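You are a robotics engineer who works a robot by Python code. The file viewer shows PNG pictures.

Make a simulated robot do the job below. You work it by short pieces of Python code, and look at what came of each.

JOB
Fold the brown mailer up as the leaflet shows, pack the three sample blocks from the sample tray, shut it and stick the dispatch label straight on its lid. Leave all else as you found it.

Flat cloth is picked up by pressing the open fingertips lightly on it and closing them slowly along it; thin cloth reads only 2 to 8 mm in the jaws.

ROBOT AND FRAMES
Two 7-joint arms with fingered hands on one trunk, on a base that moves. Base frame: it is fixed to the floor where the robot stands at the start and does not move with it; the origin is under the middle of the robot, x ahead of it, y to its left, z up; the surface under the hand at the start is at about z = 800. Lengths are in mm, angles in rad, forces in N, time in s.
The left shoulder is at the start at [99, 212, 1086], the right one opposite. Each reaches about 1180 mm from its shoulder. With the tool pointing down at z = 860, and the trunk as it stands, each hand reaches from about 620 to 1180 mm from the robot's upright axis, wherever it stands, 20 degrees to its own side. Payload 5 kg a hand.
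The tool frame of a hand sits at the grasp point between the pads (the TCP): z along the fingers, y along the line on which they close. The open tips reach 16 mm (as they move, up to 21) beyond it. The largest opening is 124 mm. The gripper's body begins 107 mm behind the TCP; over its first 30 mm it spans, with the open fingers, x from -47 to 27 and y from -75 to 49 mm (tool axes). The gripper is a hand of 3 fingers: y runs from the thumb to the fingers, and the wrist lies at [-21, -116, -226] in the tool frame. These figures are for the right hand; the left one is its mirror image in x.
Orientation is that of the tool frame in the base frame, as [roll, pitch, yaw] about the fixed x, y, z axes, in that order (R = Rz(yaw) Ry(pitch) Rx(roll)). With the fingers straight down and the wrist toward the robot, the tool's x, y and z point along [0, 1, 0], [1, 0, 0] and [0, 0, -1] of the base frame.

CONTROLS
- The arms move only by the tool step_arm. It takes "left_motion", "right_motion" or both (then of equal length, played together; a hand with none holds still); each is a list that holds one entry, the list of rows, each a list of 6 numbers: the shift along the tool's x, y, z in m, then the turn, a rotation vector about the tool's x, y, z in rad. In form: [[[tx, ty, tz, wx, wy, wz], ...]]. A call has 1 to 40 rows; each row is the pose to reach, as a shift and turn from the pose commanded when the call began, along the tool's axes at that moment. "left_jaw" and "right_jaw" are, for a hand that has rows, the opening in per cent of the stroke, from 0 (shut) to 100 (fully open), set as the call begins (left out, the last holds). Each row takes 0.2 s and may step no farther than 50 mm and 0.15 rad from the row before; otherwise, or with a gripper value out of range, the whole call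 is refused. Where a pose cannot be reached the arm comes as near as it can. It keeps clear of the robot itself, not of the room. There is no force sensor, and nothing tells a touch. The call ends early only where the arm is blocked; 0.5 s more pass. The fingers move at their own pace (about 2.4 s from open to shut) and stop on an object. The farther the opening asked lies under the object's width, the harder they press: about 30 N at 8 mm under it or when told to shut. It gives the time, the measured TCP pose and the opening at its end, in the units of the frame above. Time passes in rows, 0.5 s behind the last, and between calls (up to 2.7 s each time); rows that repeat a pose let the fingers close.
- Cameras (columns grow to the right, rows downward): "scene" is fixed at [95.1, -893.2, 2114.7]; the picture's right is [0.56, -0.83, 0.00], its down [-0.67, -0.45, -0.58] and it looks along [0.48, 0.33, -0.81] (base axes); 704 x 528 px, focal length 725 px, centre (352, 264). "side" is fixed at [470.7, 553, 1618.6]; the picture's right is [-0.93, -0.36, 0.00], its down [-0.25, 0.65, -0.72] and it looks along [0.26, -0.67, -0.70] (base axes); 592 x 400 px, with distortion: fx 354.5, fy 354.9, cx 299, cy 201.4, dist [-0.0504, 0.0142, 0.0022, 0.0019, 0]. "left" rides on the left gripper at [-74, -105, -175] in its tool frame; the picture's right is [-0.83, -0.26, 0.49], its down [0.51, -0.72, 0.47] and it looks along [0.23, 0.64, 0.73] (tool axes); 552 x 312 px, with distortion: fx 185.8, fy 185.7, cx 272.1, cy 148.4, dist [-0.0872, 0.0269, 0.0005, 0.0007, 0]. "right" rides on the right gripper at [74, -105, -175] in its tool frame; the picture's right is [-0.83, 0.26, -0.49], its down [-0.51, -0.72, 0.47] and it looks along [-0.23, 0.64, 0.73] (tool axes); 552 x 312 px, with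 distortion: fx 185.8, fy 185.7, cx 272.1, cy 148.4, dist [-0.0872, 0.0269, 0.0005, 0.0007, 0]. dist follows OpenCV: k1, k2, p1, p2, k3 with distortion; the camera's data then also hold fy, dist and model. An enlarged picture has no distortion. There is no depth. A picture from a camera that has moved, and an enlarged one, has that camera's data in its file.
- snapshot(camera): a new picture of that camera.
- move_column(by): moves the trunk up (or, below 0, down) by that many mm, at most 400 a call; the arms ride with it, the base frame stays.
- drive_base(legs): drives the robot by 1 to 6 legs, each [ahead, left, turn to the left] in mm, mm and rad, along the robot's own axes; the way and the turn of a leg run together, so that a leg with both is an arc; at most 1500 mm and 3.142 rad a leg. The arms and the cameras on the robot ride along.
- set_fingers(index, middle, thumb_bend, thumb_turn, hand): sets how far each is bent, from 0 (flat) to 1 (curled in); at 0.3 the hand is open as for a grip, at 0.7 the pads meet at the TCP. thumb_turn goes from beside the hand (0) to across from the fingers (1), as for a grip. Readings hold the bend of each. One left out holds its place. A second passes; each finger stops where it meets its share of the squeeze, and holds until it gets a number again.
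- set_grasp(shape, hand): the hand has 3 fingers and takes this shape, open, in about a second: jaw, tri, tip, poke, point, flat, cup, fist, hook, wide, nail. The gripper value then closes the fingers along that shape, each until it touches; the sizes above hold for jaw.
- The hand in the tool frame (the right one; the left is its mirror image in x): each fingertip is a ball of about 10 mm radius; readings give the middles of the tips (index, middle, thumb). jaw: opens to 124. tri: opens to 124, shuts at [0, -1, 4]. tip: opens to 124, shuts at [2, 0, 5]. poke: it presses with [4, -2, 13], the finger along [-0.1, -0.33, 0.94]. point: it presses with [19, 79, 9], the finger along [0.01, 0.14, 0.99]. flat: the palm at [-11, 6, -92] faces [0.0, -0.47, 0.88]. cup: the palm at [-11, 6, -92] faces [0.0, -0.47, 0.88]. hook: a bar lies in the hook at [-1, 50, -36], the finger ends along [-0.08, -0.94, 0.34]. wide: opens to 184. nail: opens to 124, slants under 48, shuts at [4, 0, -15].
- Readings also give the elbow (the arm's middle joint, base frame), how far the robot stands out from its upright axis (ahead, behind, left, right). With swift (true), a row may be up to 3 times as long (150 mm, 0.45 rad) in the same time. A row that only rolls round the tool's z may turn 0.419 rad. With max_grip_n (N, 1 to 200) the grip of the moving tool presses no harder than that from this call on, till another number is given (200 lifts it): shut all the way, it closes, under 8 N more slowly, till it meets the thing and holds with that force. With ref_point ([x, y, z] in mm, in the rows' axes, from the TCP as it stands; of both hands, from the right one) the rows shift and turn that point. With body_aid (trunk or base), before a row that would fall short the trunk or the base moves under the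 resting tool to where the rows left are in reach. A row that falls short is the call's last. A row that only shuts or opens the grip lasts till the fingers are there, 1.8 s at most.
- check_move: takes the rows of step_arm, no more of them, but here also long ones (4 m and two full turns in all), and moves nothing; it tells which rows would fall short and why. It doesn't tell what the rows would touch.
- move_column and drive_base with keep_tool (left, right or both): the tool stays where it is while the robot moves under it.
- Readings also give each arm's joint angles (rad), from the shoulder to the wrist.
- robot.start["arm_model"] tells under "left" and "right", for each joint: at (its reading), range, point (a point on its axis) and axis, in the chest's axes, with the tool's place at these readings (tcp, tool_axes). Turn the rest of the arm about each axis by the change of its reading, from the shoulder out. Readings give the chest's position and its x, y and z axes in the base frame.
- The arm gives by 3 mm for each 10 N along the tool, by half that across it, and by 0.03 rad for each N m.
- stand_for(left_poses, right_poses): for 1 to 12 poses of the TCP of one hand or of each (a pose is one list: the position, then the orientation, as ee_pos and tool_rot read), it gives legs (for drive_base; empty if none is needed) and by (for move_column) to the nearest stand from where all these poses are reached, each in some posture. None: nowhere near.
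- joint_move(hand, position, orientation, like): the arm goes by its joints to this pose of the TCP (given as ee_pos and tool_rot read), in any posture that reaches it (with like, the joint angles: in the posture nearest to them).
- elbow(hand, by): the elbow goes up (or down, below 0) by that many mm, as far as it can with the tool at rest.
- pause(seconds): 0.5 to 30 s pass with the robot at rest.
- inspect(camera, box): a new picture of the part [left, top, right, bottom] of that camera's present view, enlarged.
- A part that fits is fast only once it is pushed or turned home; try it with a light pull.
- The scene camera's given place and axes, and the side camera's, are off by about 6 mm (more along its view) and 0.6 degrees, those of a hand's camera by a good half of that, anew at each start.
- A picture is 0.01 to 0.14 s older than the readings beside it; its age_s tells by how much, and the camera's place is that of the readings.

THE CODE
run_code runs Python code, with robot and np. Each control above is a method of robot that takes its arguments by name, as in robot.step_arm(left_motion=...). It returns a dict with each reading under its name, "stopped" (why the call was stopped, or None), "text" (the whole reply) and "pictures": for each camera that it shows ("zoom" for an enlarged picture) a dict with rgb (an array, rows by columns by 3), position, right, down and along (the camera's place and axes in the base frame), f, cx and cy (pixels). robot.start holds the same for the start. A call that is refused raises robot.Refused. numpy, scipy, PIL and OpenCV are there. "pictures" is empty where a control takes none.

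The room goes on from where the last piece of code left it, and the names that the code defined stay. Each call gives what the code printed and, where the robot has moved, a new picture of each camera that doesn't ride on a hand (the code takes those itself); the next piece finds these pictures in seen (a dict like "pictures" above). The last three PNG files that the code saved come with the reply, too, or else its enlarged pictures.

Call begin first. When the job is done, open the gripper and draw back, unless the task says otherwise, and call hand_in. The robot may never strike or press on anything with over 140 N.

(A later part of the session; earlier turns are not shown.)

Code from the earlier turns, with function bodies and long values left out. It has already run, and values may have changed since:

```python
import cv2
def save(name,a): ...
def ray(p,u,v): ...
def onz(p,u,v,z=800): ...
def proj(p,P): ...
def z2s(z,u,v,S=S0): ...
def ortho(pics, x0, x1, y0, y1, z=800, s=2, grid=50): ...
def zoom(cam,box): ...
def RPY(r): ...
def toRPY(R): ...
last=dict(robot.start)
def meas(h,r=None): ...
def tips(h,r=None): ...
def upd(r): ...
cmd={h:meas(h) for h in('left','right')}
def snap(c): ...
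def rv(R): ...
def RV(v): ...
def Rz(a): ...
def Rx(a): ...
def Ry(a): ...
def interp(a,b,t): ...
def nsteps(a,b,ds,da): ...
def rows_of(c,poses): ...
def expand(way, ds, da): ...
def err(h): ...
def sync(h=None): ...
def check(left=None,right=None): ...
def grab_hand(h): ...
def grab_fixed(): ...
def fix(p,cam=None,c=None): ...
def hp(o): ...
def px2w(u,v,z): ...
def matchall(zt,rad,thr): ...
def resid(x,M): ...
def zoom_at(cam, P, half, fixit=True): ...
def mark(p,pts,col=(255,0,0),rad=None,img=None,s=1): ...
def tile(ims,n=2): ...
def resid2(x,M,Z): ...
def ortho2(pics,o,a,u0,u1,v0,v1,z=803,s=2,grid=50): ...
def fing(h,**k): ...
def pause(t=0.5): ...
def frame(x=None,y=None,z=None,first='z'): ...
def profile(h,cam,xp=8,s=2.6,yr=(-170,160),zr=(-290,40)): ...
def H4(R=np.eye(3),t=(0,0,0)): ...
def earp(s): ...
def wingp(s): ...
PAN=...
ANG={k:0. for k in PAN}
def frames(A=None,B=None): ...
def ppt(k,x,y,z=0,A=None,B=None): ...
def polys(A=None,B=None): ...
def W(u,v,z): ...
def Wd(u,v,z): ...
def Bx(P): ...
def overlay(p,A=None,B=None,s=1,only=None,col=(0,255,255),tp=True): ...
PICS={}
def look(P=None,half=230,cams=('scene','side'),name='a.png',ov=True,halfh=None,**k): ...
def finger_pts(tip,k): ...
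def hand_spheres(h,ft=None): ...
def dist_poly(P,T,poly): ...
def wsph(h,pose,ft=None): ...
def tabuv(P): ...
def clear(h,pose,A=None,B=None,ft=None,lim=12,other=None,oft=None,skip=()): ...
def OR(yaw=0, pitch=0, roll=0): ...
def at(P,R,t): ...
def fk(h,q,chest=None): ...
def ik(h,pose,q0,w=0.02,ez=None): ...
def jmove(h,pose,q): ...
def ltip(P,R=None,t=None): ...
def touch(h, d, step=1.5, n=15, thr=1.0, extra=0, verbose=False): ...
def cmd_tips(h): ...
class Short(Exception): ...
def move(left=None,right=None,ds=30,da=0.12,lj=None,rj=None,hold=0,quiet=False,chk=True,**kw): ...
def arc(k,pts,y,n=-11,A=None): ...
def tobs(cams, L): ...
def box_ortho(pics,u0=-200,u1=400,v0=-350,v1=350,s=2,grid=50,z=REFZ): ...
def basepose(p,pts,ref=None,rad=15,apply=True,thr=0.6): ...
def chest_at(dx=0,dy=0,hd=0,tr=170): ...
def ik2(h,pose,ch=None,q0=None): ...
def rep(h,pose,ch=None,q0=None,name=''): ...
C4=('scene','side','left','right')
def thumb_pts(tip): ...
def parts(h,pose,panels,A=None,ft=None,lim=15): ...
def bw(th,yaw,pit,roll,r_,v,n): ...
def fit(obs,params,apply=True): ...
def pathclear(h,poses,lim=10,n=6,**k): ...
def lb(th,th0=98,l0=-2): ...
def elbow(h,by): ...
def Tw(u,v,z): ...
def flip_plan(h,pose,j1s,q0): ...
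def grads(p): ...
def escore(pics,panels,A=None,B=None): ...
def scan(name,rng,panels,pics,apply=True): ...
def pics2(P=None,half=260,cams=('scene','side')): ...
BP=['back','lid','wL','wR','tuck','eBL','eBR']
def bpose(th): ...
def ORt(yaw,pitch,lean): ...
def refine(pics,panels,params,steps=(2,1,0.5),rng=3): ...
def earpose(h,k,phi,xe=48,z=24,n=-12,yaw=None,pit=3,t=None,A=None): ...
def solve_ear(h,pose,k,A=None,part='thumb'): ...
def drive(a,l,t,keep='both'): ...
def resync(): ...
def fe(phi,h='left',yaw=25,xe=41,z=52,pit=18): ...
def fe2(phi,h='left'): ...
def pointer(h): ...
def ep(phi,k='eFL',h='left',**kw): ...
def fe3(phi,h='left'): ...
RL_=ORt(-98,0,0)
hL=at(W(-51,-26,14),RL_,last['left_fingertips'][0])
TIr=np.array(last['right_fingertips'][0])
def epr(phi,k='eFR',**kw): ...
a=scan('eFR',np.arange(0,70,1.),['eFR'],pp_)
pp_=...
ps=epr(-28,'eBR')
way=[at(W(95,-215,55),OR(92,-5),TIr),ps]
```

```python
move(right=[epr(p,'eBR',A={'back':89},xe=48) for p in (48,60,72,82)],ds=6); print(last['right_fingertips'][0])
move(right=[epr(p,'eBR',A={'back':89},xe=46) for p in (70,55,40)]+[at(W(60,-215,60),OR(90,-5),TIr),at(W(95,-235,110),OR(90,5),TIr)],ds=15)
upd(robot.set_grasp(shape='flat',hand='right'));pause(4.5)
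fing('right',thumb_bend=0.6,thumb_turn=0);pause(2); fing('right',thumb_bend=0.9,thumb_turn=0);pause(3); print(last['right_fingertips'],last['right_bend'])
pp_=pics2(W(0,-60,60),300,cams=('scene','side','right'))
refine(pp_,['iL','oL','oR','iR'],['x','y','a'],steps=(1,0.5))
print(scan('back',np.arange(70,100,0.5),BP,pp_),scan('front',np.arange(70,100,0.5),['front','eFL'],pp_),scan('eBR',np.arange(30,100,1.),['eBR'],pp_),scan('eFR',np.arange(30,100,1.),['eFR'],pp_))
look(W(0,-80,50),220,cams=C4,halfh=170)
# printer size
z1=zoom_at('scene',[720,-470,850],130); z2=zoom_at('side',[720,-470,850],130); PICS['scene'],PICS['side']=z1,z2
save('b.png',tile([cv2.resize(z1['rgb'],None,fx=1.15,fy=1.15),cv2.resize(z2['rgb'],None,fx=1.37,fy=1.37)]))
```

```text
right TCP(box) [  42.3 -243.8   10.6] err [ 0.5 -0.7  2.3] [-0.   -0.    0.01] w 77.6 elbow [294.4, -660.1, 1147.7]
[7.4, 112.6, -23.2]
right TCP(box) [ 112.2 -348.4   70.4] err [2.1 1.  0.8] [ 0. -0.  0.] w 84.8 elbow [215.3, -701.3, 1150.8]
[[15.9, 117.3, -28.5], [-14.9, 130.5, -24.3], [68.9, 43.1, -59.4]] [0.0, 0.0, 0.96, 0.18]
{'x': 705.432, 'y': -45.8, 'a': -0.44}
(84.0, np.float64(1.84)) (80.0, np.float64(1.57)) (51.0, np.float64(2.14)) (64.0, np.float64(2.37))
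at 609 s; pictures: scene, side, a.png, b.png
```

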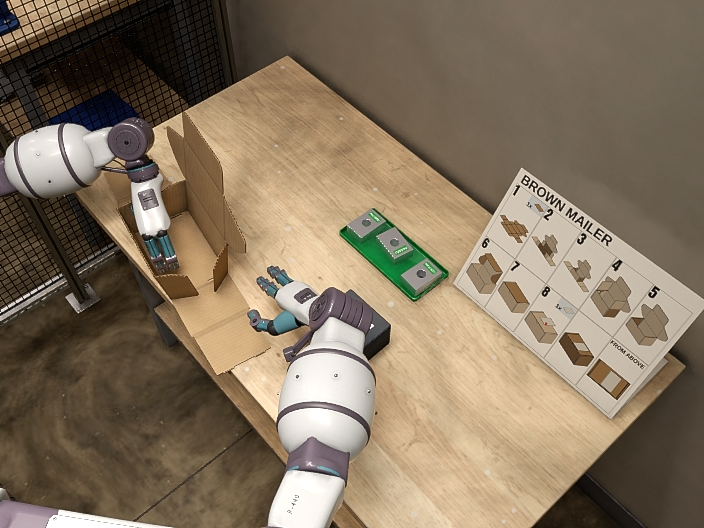

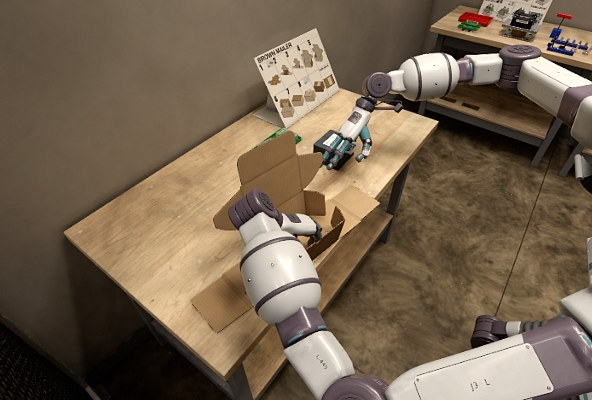

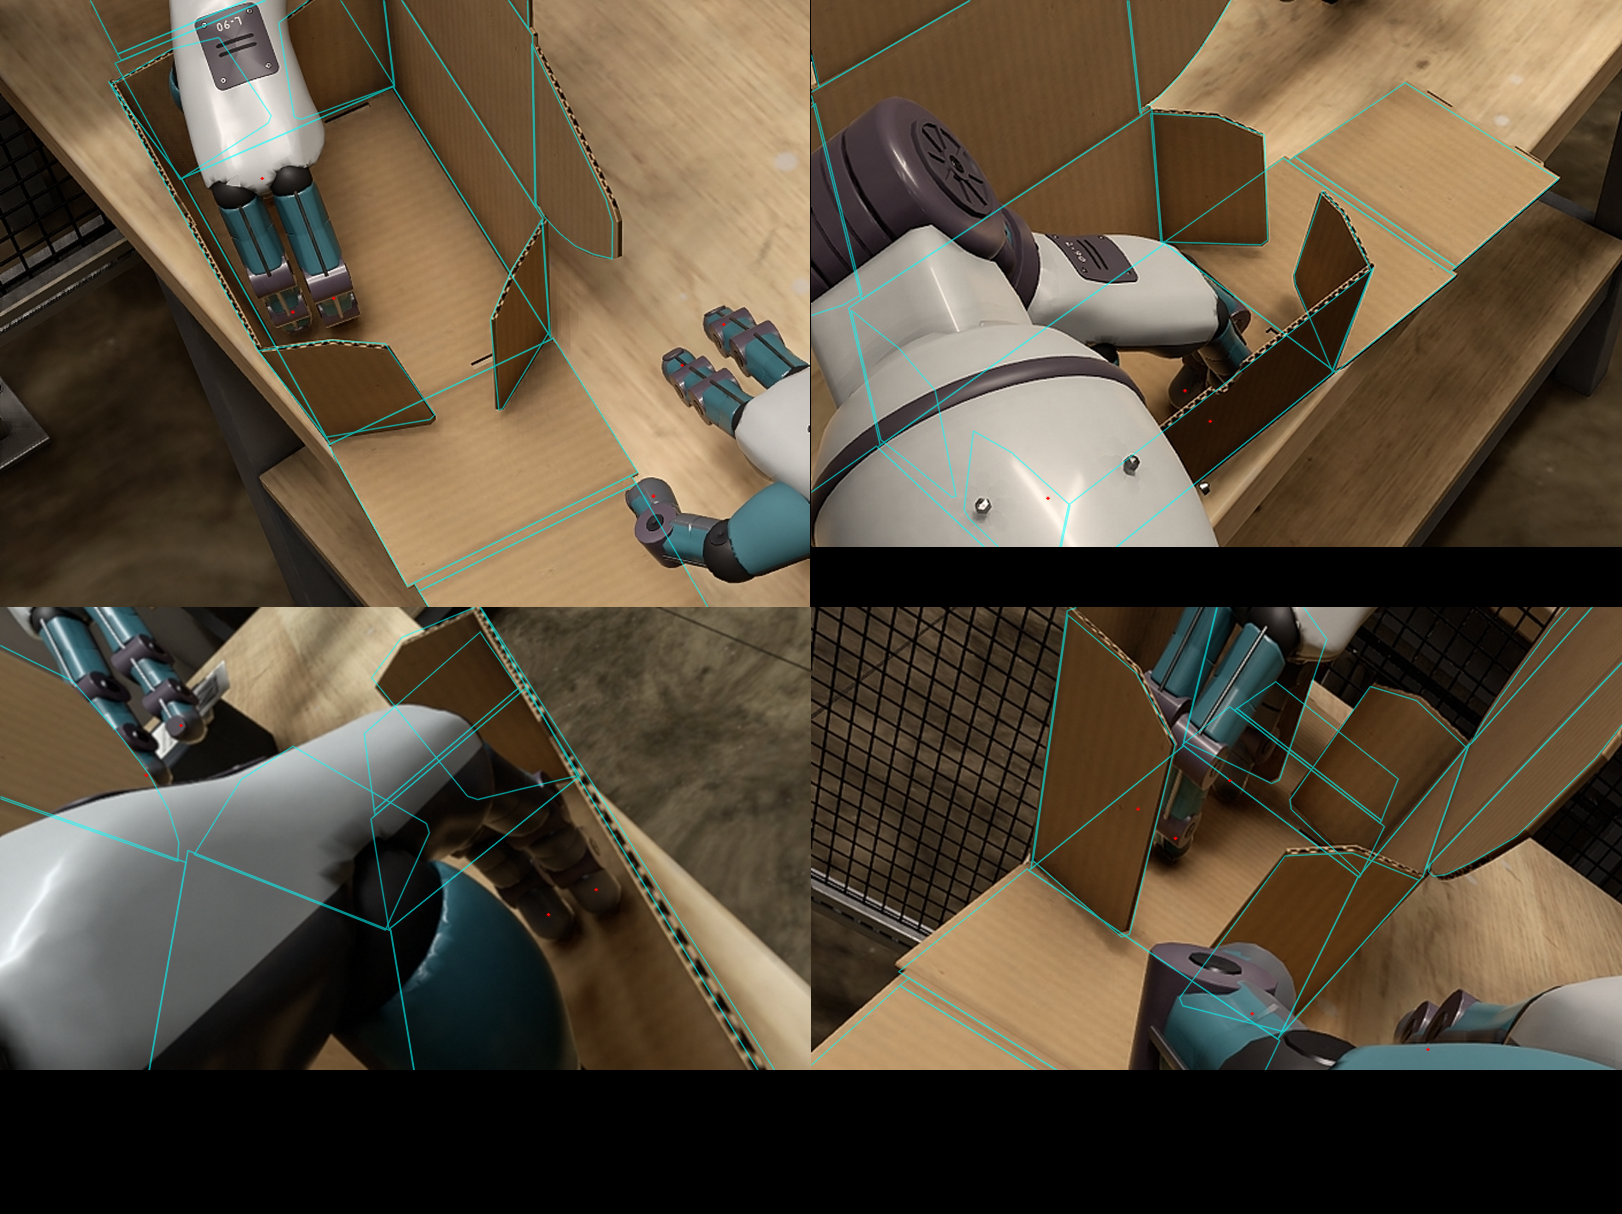

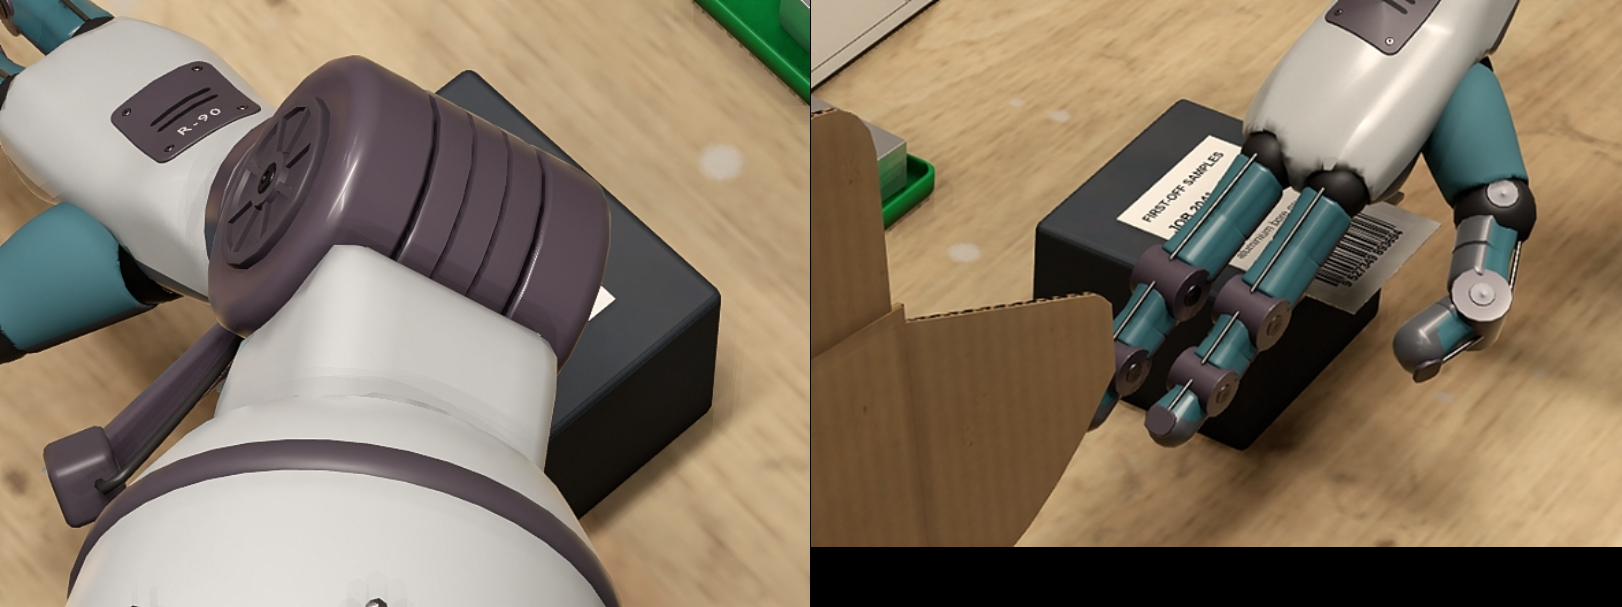

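```python
def tri(*obs):
    A=np.zeros((3,3));b=np.zeros(3)
    for p,u,v in obs:
        o,d=ray(p,u,v); Pm=np.eye(3)-np.outer(d,d); A+=Pm; b+=Pm@o
    X=np.linalg.solve(A,b); return X,[round(float(np.linalg.norm(proj(p,X)[0]-[u,v])),1) for p,u,v in obs]
def px(c,U,V,cams=('scene','side')):
    o=tobs(cams,[('base',0,0,U,V)])[0]; return (o[0],o[4],o[5])
X,e=tri(px('scene',470,70),px('side',1183,100)); print('far right top?',X,e)
X,e=tri(px('scene',470,70),px('side',1037,225)); print('far left top?',X,e)
b_=onz(*px('scene',712,408),800); print(b_,[ (h,onz(*px('scene',719,294),h)) for h in (860,870,880)])
print(onz(*px('side',1243,448),800),onz(*px('side',1037,225),870),onz(*px('side',1183,100),870))
```

```text
far right top? [ 748.67 -470.3   937.32] [23.7, 15.1]
far left top? [ 794.3  -446.2   873.17] [0.2, 0.1]
[ 766.81 -559.84  800.  ] [(860, array([ 773.21, -555.36,  860.  ])), (870, array([ 767.84, -558.09,  870.  ])), (880, array([ 762.47, -560.82,  880.  ]))]
[ 690.78 -423.1   800.  ] [ 795.76 -450.48  870.  ] [ 766.34 -564.05  870.  ]
at 609 s; pictures: none, as the robot has not moved
```

```python
_clear0=clear
def clear(h,pose,A=None,B=None,ft=None,lim=12,other=None,oft=None,skip=()):
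    s=_clear0(h,pose,A,B,ft,lim,other,oft,skip); C,Rr,N=wsph(h,pose,ft); P_=np.c_[tabuv(C),C[:,2]]
    for nm,lo,hi in(('PRINTER',[-20,-540,800],[130,-418,876]),('TRAY',[240,-545,800],[360,-250,845])):
        d=np.linalg.norm(np.maximum(0,np.maximum(np.array(lo)-P_,P_-np.array(hi))),axis=1)-Rr; i=d.argmin()
        if d[i]<25: s+=f' {nm}:{N[i]}:{d[i]:.0f}'
    d=585-P_[:,1]-Rr
    if d.min()<15: s+=f' FENCE:{d.min():.0f}'
    return s
TIr=np.array(last['right_fingertips'][0]); Rer=OR(90,22)
for v in (-90,-65,-40,-15,-2): 
    ps=at(W(81,v,49),Rer,TIr); print(v,solve_ear('right',ps,'eBR',{'back':89}),clear('right',ps,A={'back':89,'eBR':100},other=cmd['left'],lim=5,skip=['eBR']))
way=[at(W(100,-200,60),OR(90,15),TIr),at(W(92,-125,52),Rer,TIr),at(W(85,-90,50),Rer,TIr)]
pathclear('right',way,lim=4); move(right=way)
move(right=[at(W(81,-60,49),Rer,TIr),at(W(80.5,-1,48),Rer,TIr)],ds=7); print(last['right_fingertips'])
look(W(30,-90,50),170,cams=('scene','side'),A={'eBR':132,'back':90})
move(right=[at(W(82,-75,48),Rer,TIr),at(W(95,-150,55),Rer,TIr)],ds=10)
pp_=pics2(W(30,-60,70),220,cams=('scene','side')); print(scan('back',np.arange(70,100,0.5),BP,pp_),scan('eBR',np.arange(60,120,1.),['eBR'],pp_))
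look(W(30,-90,50),170,cams=('scene','side'),name='b.png')
```

```text
-90 None back:index3:2 PRINTER:flange:6
-65 56.0 back:index3:2 PRINTER:wrist:17
-40 84.0 back:index3:2 PRINTER:wrist:18
-15 119.0 back:index3:2
-2 133.0 back:index3:2
right path: ['0.1.0  PRINTER:thumb1:12', '1.0.2  PRINTER:thumb1:7', '1.0.3  PRINTER:thumb1:3', '1.0.5  PRINTER:thumb1:4', '1.0.7  PRINTER:palm:1', '1.0.8  PRINTER:palm:-2', '1.1.0  PRINTER:flange:-6', '2.0.2  PRINTER:flange:-6', '2.0.3  PRINTER:flange:-4', '2.0.5  PRINTER:flange:-2', '2.0.7  PRINTER:flange:1', '2.0.8 back:index3:3 eBR:index3:4 PRINTER:flange:4', '2.1.0 back:index3:2 eBR:index2:3 PRINTER:flange:6']
right TCP(box) [ 103.9 -187.3  -18.6] err [ 3.  -0.6  1.8] [-0.01  0.    0.  ] w 81.1 elbow [280.1, -645.9, 1064.2]
right TCP(box) [  97.6 -100.1  -21.6] err [ 0.7 -1.5  0.8] [ 0.   -0.    0.01] w 80.3 elbow [334.7, -598.4, 1057.0]
[[15.9, 117.3, -28.5], [-14.9, 130.5, -24.3], [64.0, 40.7, -58.7]]
right TCP(box) [ 112.7 -247.3  -15.6] err [ 2.  -0.  -0.2] [-0.  0.  0.] w 80.1 elbow [247.3, -669.5, 1067.5]
(89.0, np.float64(2.14)) (88.0, np.float64(3.56))
at 618 s; pictures: scene, side, a.png, b.png
```

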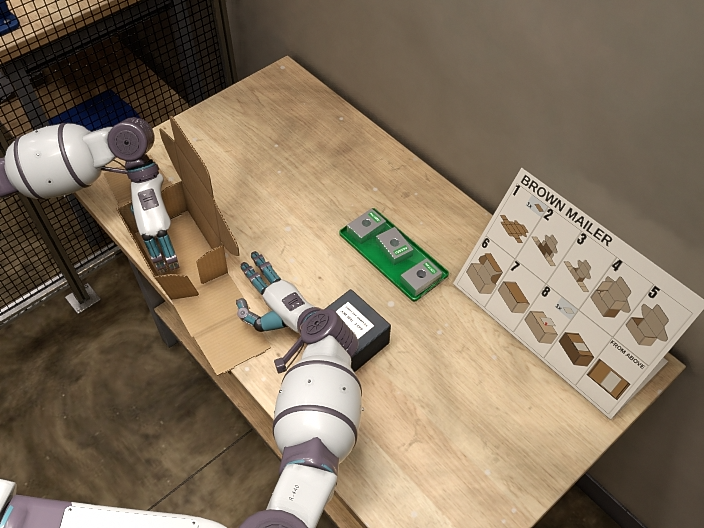

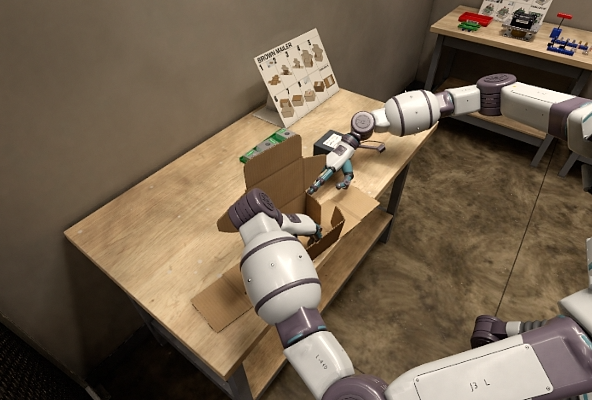

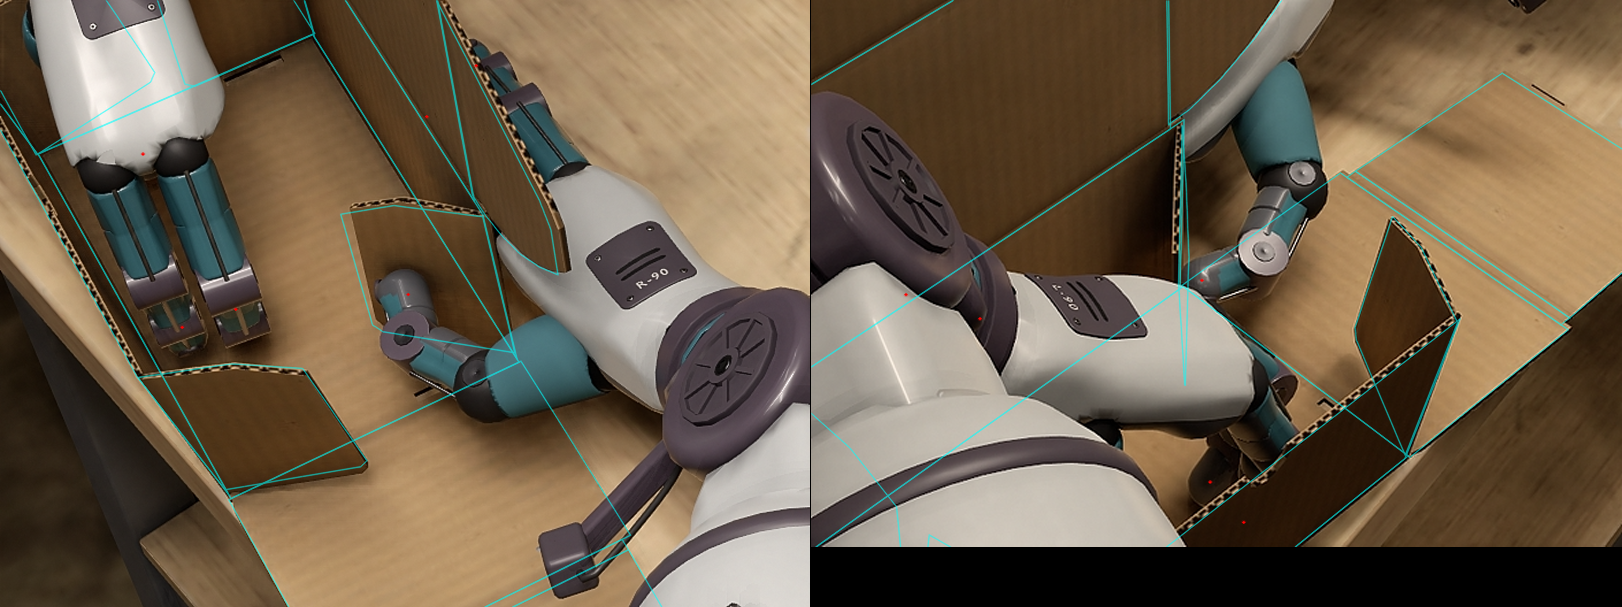

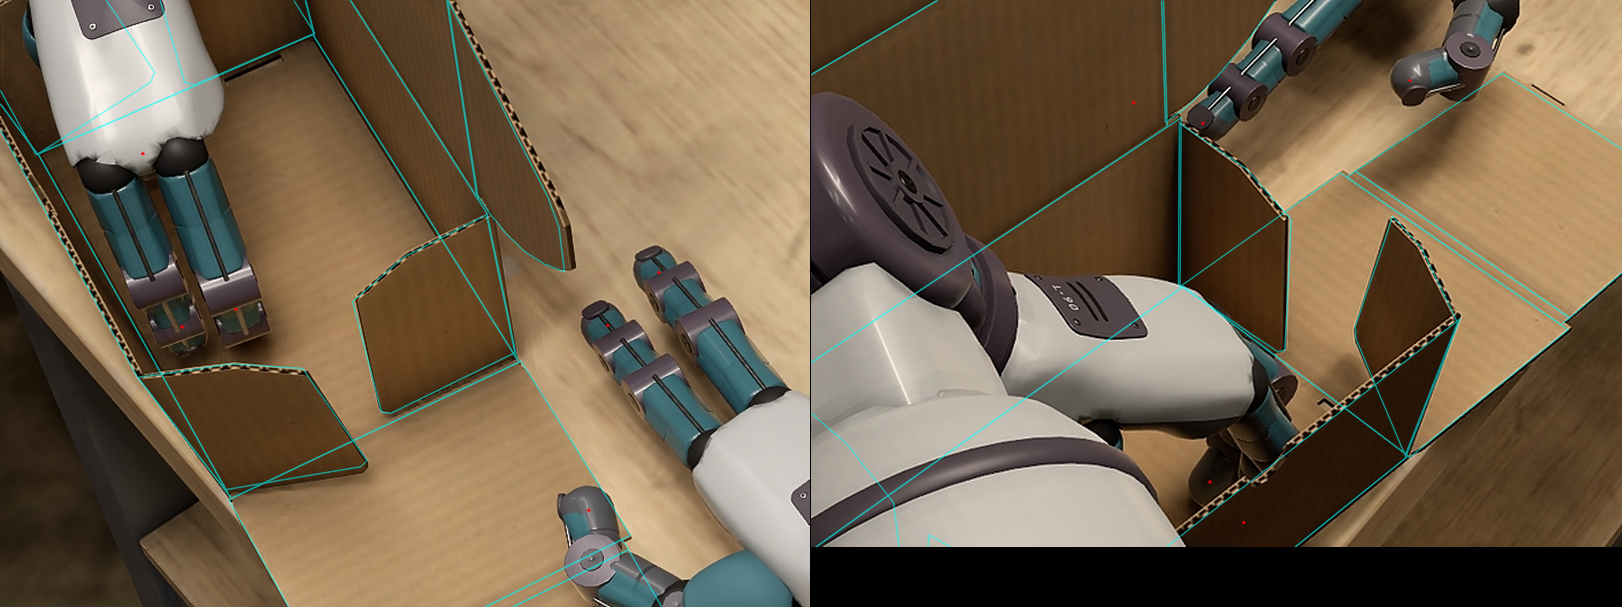

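```python
print(meas('right'), tips('right'), last['right_fingertips'], last['right_bend'])
print(PAN)
s=snap('scene') if 'snap' in globals() else None
look(W(0,-100,30),half=420,ov=False)
```

```text
(array([ 702. , -317.5,  784.4]), array([[-0.91,  0.39,  0.16],
       [ 0.42,  0.84,  0.34],
       [-0.  ,  0.37, -0.93]])) [[ 729.56 -220.91  855.06]
 [ 762.98 -222.15  855.34]
 [ 650.27 -274.28  861.51]] [[15.9, 118.3, -28.9], [-14.9, 130.5, -24.3], [65.1, 44.6, -65.3]] [0.0, 0.0, 0.94, 0.18]
{'base': (None, (0, 0), 0, [(-67, -108), (67, -108), (67, 108), (-67, 108)]), 'front': ('base', (-67, 0), 3.141592653589793, [(0, -106), (102, -106), (102, 106), (0, 106)]), 'back': ('base', (67, 0), 0, [(0, -106), (103, -106), (103, 106), (0, 106)]), 'eFL': ('front', (52, -105), -1.5707963267948966, [(0, -48.5), (59, -48), (63, -44), (63, 35), (38, 47), (0, 48.5)]), 'eFR': ('front', (52, 105), 1.5707963267948966, [(0, 48.5), (59, 48), (63, 44), (63, -35), (38, -47), (0, -48.5)]), 'eBL': ('back', (52, 105), 1.5707963267948966, [(0, 48.5), (59, 48), (63, 44), (63, -35), (38, -47), (0, -48.5)]), 'eBR': ('back', (52, -105), -1.5707963267948966, [(0, -48.5), (59, -48), (63, -44), (63, 35), (38, 47), (0, 48.5)]), 'lid': ('back', (103, 0), 0, [(0, -98), (130, -98), (130, 98), (0, 98)]), 'wL': ('lid', (65, 97), 1.5707963267948966, [(0, 62), (12, 61), (30, 55), (50, 44.5), (72, 28), (94, 8), (94, -20), (86, -29), (0, -58)]), 'wR': ('lid', (65, -97), -1.5707963267948966, [(0, -62), (12, -61), (30, -55), (50, -44.5), (72, -28), (94, -8), (94, 20), (86, 29), (0, 58)]), 'tuck': ('lid', (130, 0), 0, [(0, -93), (60, -93), (73, -87), (80, -73), (80, 73), (73, 87), (60, 93), (0, 93)]), 'oL': ('base', (0, 108), 1.5707963267948966, [(0, -68), (104, -68), (104, 68), (0, 68)]), 'oR': ('base', (0, -108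), -1.5707963267948966, [(0, -68), (104, -68), (104, 68), (0, 68)]), 'sL': ('oL', (104, 0), 0, [(0, -64), (6, -64), (6, 64), (0, 64)]), 'sR': ('oR', (104, 0), 0, [(0, -64), (6, -64), (6, 64), (0, 64)]), 'iL': ('sL', (6, 0), 0, [(0, -64), (102, -61), (102, 61), (0, 64)]), 'iR': ('sR', (6, 0), 0, [(0, -64), (102, -61), (102, 61), (0, 64)])}
at 618 s; pictures: a.png
```

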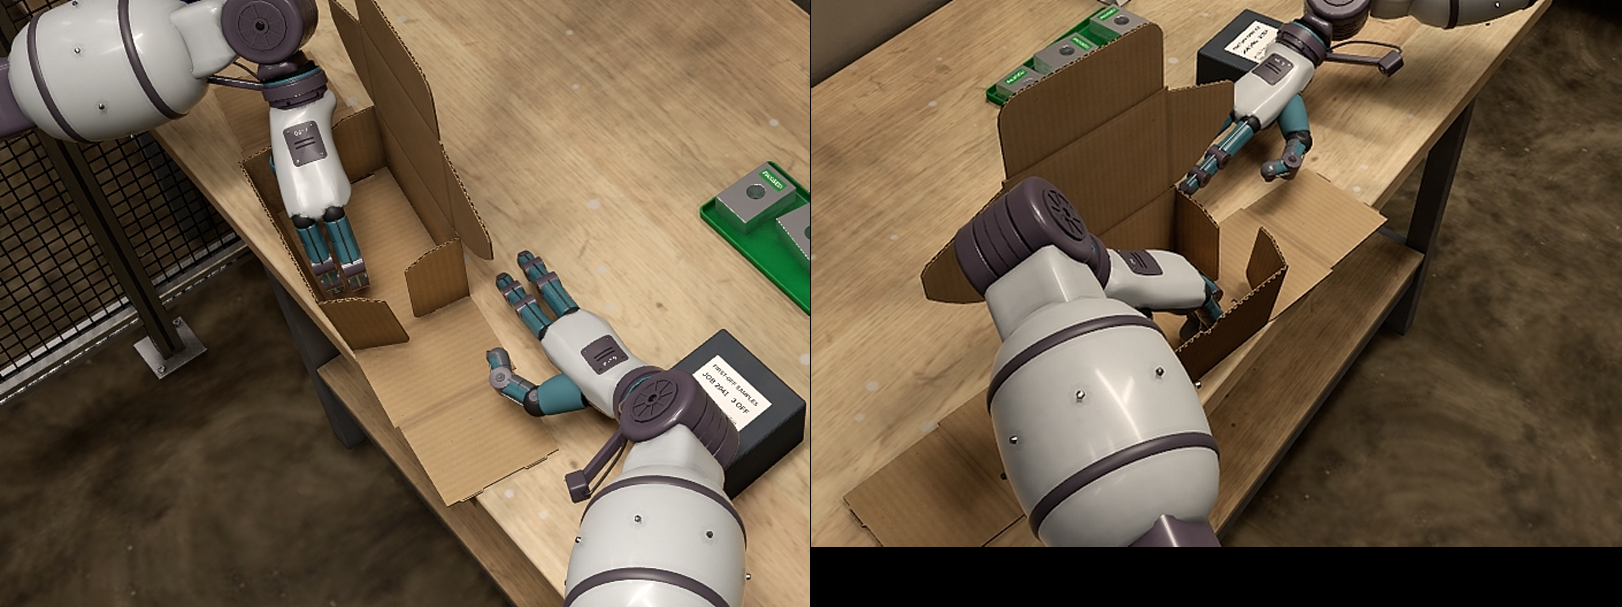

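```python
p,R=cmd['right']
w1=(p+[0,0,25],R); w2=(p+Wd(0,-60,60),R); w3=(p+Wd(-40,-70,140),R)
pathclear('right',[w1,w2,w3])
print(check(right=[w1,w2,w3]))
```

```text
right path: ['0.0.2  PRINTER:palm:-3', '0.0.3  PRINTER:palm:1', '0.0.5  PRINTER:palm:6', '0.0.7  PRINTER:palm:10', '0.0.8  PRINTER:palm:14', '0.1.0  PRINTER:palm:18', '1.0.2  PRINTER:thumb1:20', '1.0.3  PRINTER:thumb1:23']
every row is in reach
right fingertips at the last pose, as now bent (base frame): [[662.0, -267.0, 996.0], [696.0, -268.0, 996.0], [583.0, -320.0, 1002.0]]
at 618 s; pictures: scene, side
```

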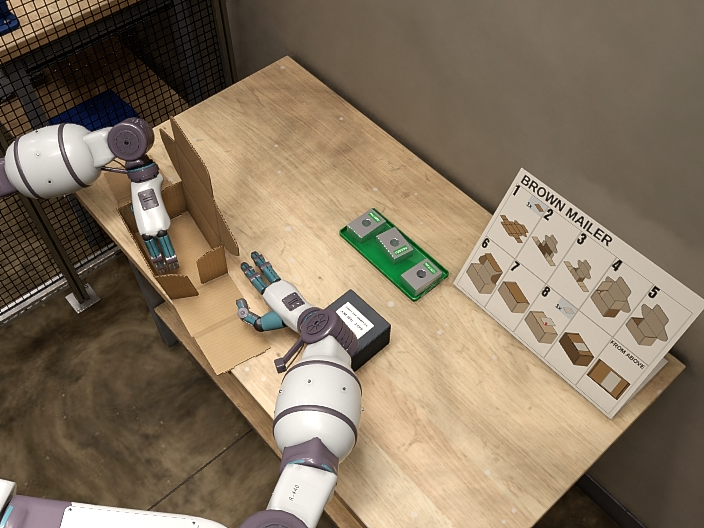

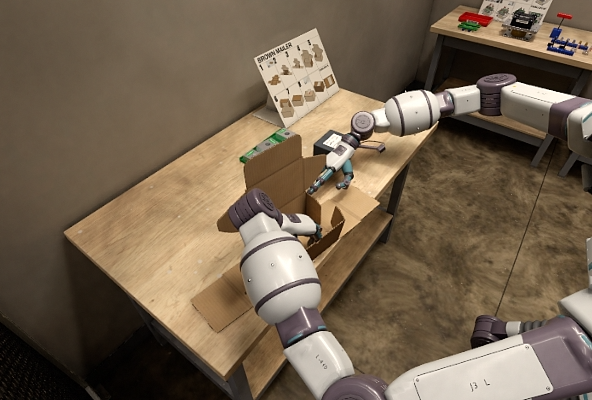

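```python
move(right=[w1,w2,w3])
upd(robot.set_grasp(shape='jaw',hand='right')); pause(2)
move(right=cmd['right'],rj=27,hold=12)
print(last['right_fingertips'],last['right_bend'],last['right_joint_angles'] if 'right_joint_angles' in last else [k for k in last])
ANG['front']=85
for phi in (45,55,65,80,100,120,136):
    ps=fe3(phi,'right'); print(phi,np.round(Bx(ps[0])),clear('right',ps,A={'eFR':phi},other=cmd['left'],lim=10), parts('right',ps,['front','eFR'],A={'eFR':phi},lim=8))
look(W(0,-100,30),half=330,ov=True)
```

```text
right TCP(box) [  70.3 -317.8  126.2] err [-0.4  0.6  1.6] [-0. -0. -0.] w 79.7 elbow [169.4, -722.4, 1143.0]
right TCP(box) [  70.8 -317.6  126. ] err [0.1 0.5 1.4] [-0. -0.  0.] w 34.7 elbow [169.4, -722.4, 1143.0]
[[7.7, 27.5, 4.4], [-14.9, 25.6, 4.4], [-0.4, -26.8, 3.2]] [0.59, 0.59, 0.58, 1.0] ['stopped', 'text', 'time_s', 'left_ee_pos', 'left_tool_rot', 'left_grip_width', 'left_shape', 'left_bend', 'left_fingertips', 'left_joint angles', 'left_elbow', 'right_ee_pos', 'right_tool_rot', 'right_grip_width', 'right_shape', 'right_bend', 'right_fingertips', 'right_joint angles', 'right_elbow', 'trunk travel left (down, up)', 'robot x, y, heading', 'stands out', 'chest position', 'chest axes', 'pictures', 'arm_model', "left joints allow a turn about the tool's z of", "right joints allow a turn about the tool's z of", 'left hand out of reach, approached as far as the arm can']
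45 [ -79. -141.   59.] eFR:index2:-5 {'eFR:index1': -1, 'eFR:index2': -6, 'eFR:index3': -4}
55 [ -73. -136.   60.] eFR:index2:-4 {'eFR:index1': 0, 'eFR:index2': -4, 'eFR:index3': -2}
65 [ -67. -130.   60.] eFR:index2:-2 {'eFR:index1': 2, 'eFR:index2': -2, 'eFR:index3': -1}
80 [ -61. -119.   61.] front:thumb3:3 eFR:index3:1 {'front:thumb3': 3, 'eFR:index1': 5, 'eFR:index2': 1, 'eFR:index3': 0, 'eFR:thumb3': 3}
100 [ -57. -104.   61.] front:thumb3:-2 eFR:index3:1 {'front:thumb3': -2, 'eFR:index1': 8, 'eFR:index2': 3, 'eFR:index3': 0, 'eFR:thumb3': 4}
120 [-58. -89.  61.] front:thumb3:-0 eFR:index3:1 HAND:index3-middle1:33 {'front:thumb3': -1, 'eFR:index2': 5, 'eFR:index3': 0}
136 [-63. -78.  61.] front:thumb3:4 eFR:index3:1 HAND:index3-middle1:22 {'front:thumb3': 4, 'eFR:index2': 6, 'eFR:index3': 0, 'eFR:middle3': 6}
at 627 s; pictures: scene, side, a.png
```

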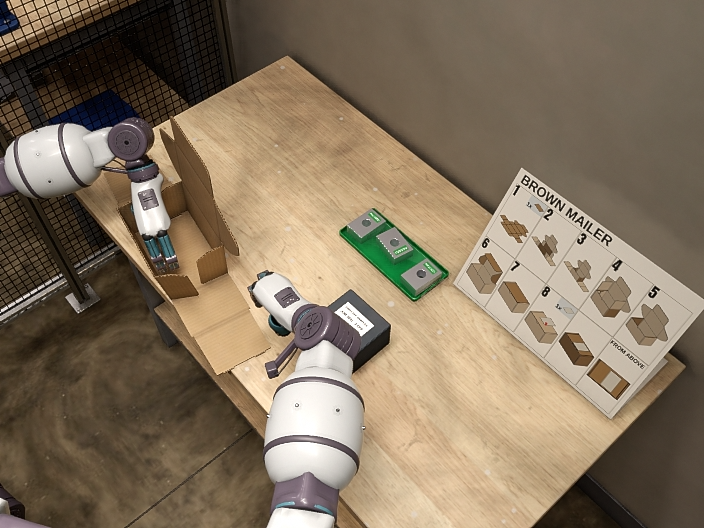

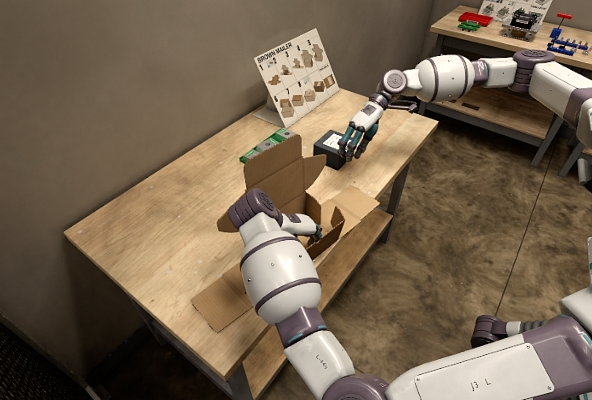

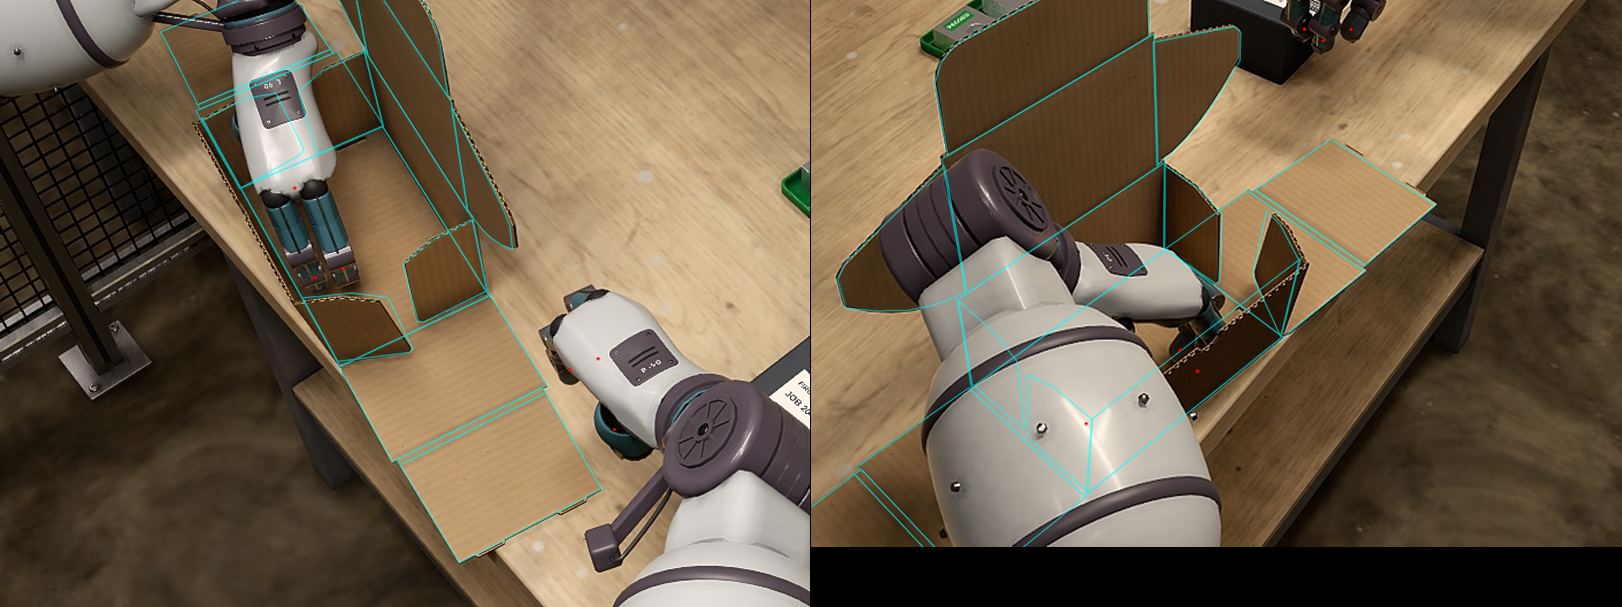

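```python
ANG['front']=89
PS={phi:fe3(phi,'right') for phi in (50,60,70,80,90,100,110,120,128,136)}
ANG['front']=81
p0,R0=PS[50]
a1=(p0+Wd(0,-45,110),R0); a2=(p0+Wd(0,-45,0),R0)
pathclear('right',[a1,a2,PS[50]],lim=6)
for phi,ps in PS.items(): print(phi,np.round(Bx(ps[0])),parts('right',ps,['front','eFR','eBR'],A={'eFR':max(phi,64),'front':81},lim=6),clear('right',ps,other=cmd['left'],lim=-50))
print(check(right=[a1,a2]+list(PS.values())))
```

```text
right path: ['2.1.0 eFR:index2:3']
50 [ -72. -139.   58.] {'eFR:index1': 4, 'eFR:index2': 3, 'eFR:index3': 5} 
60 [ -66. -133.   58.] {'eFR:index1': -1, 'eFR:index2': -4, 'eFR:index3': -2} 
70 [ -61. -127.   58.] {'front:thumb3': 4, 'eFR:index1': -1, 'eFR:index2': -4, 'eFR:index3': -3, 'eFR:thumb3': 5} 
80 [ -57. -119.   58.] {'front:thumb2': 5, 'front:thumb3': -4, 'eFR:index1': 2, 'eFR:index2': -1, 'eFR:index3': -1, 'eFR:thumb2': 6, 'eFR:thumb3': -4} 
90 [ -54. -112.   58.] {'front:thumb2': 1, 'front:thumb3': -8, 'eFR:index1': 5, 'eFR:index2': 2, 'eFR:index3': 0, 'eFR:thumb3': -6} 
100 [ -53. -104.   59.] {'front:thumb1': 5, 'front:thumb2': 0, 'front:thumb3': -9, 'eFR:index2': 5, 'eFR:index3': 2, 'eFR:thumb3': 1} 
110 [-53. -97.  59.] {'front:thumb1': 5, 'front:thumb2': 0, 'front:thumb3': -9, 'eFR:index3': 3} 
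120 [-54. -89.  58.] {'front:thumb1': 6, 'front:thumb2': 1, 'front:thumb3': -8, 'eFR:index3': 4} HAND:index3-middle1:32
128 [-56. -83.  58.] {'front:thumb2': 3, 'front:thumb3': -6, 'eFR:index3': 5} HAND:index3-middle1:27
136 [-59. -78.  58.] {'front:thumb2': 6, 'front:thumb3': -3, 'eFR:index3': 5} HAND:index3-middle1:21
every row is in reach
right fingertips at the last pose, as now bent (base frame): [[643.0, -107.0, 855.0], [625.0, -121.0, 855.0], [602.0, -71.0, 854.0]]
at 627 s; pictures: scene, side
```

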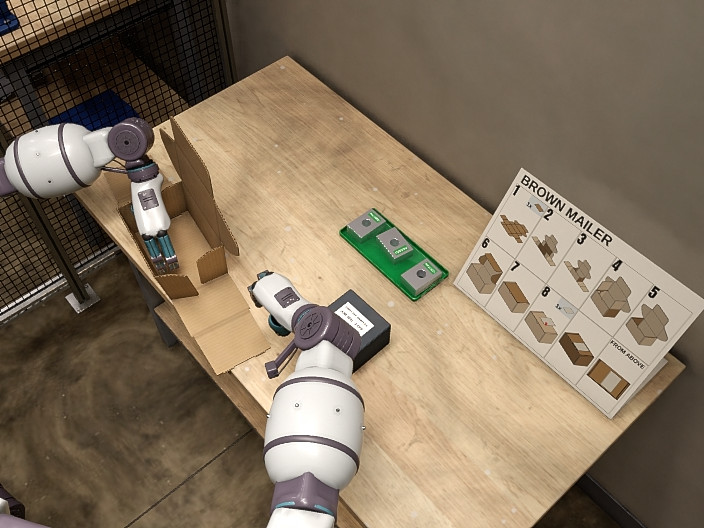

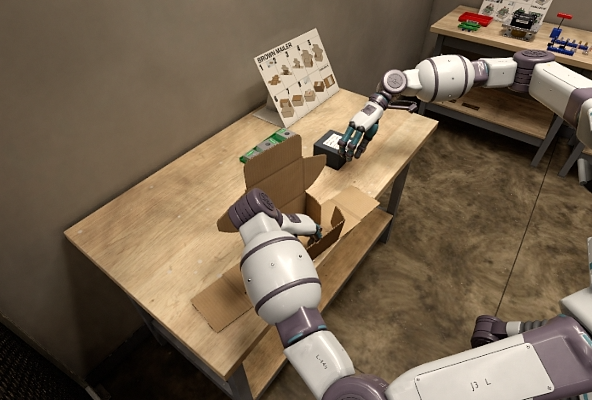

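```python
def fe4(phi,fr):
    o=ANG['front']; ANG['front']=fr; ps=fe3(phi,'right'); ANG['front']=o; return ps
seq=[(50,81),(60,81),(70,81),(80,81),(90,83),(98,86),(105,89),(112,90),(120,90),(128,90),(136,90)]
PS=[fe4(*s) for s in seq]
p0,R0=PS[0]
a1=(p0+Wd(0,-45,110),R0); a2=(p0+Wd(0,-45,0),R0)
move(right=[a1,a2],ds=25)
move(right=PS[:7],ds=6)
look(W(-50,-90,50),half=170,ov=True,A={'front':89,'eFR':105})
```

```text
right TCP(box) [ -78.6 -183.9   61. ] err [ 0.8 -0.8  0. ] [-0.01 -0.    0.  ] w 35.1 elbow [426.0, -512.6, 1221.6]
right TCP(box) [-52.5 -99.8  59. ] err [0.6 0.5 0.5] [-0.   -0.01  0.  ] w 34.9 elbow [460.6, -443.7, 1215.2]
at 636 s; pictures: scene, side, a.png
```

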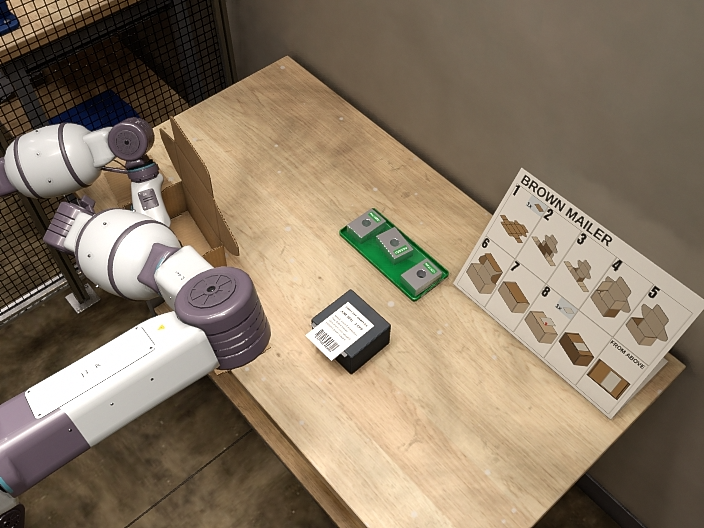

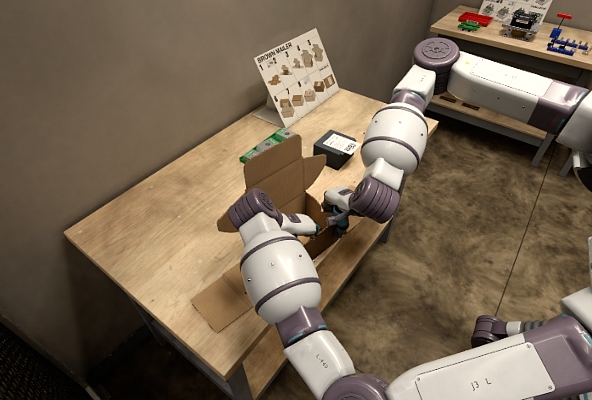

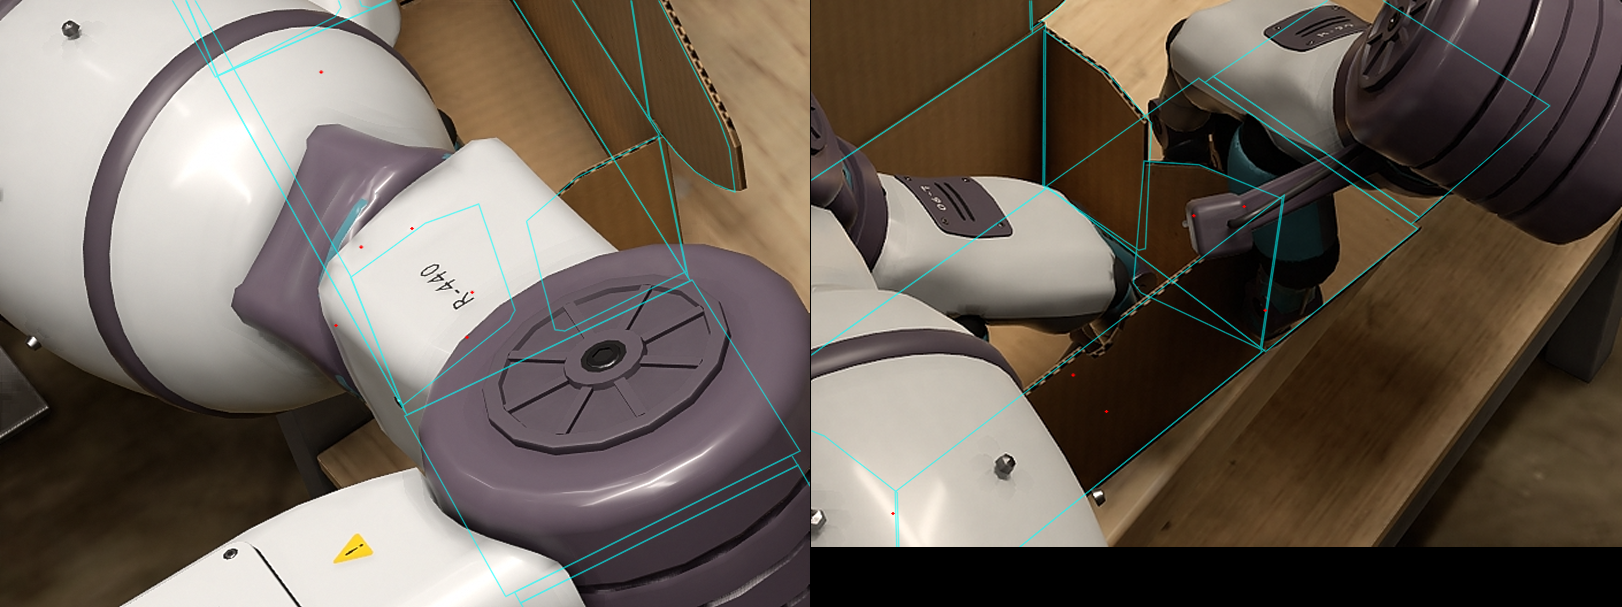

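```python
move(right=PS[7:],ds=5,hold=2)
look(W(-50,-90,50),half=170,cams=('side','right','left'),halfh=130,ov=True,A={'front':90,'eFR':136})
```

```text
right TCP(box) [-58.3 -77.6  58.4] err [-0.2  0.6  0.6] [-0. -0.  0.] w 34.9 elbow [469.9, -420.9, 1205.9]
at 638 s; pictures: scene, side, a.png
```

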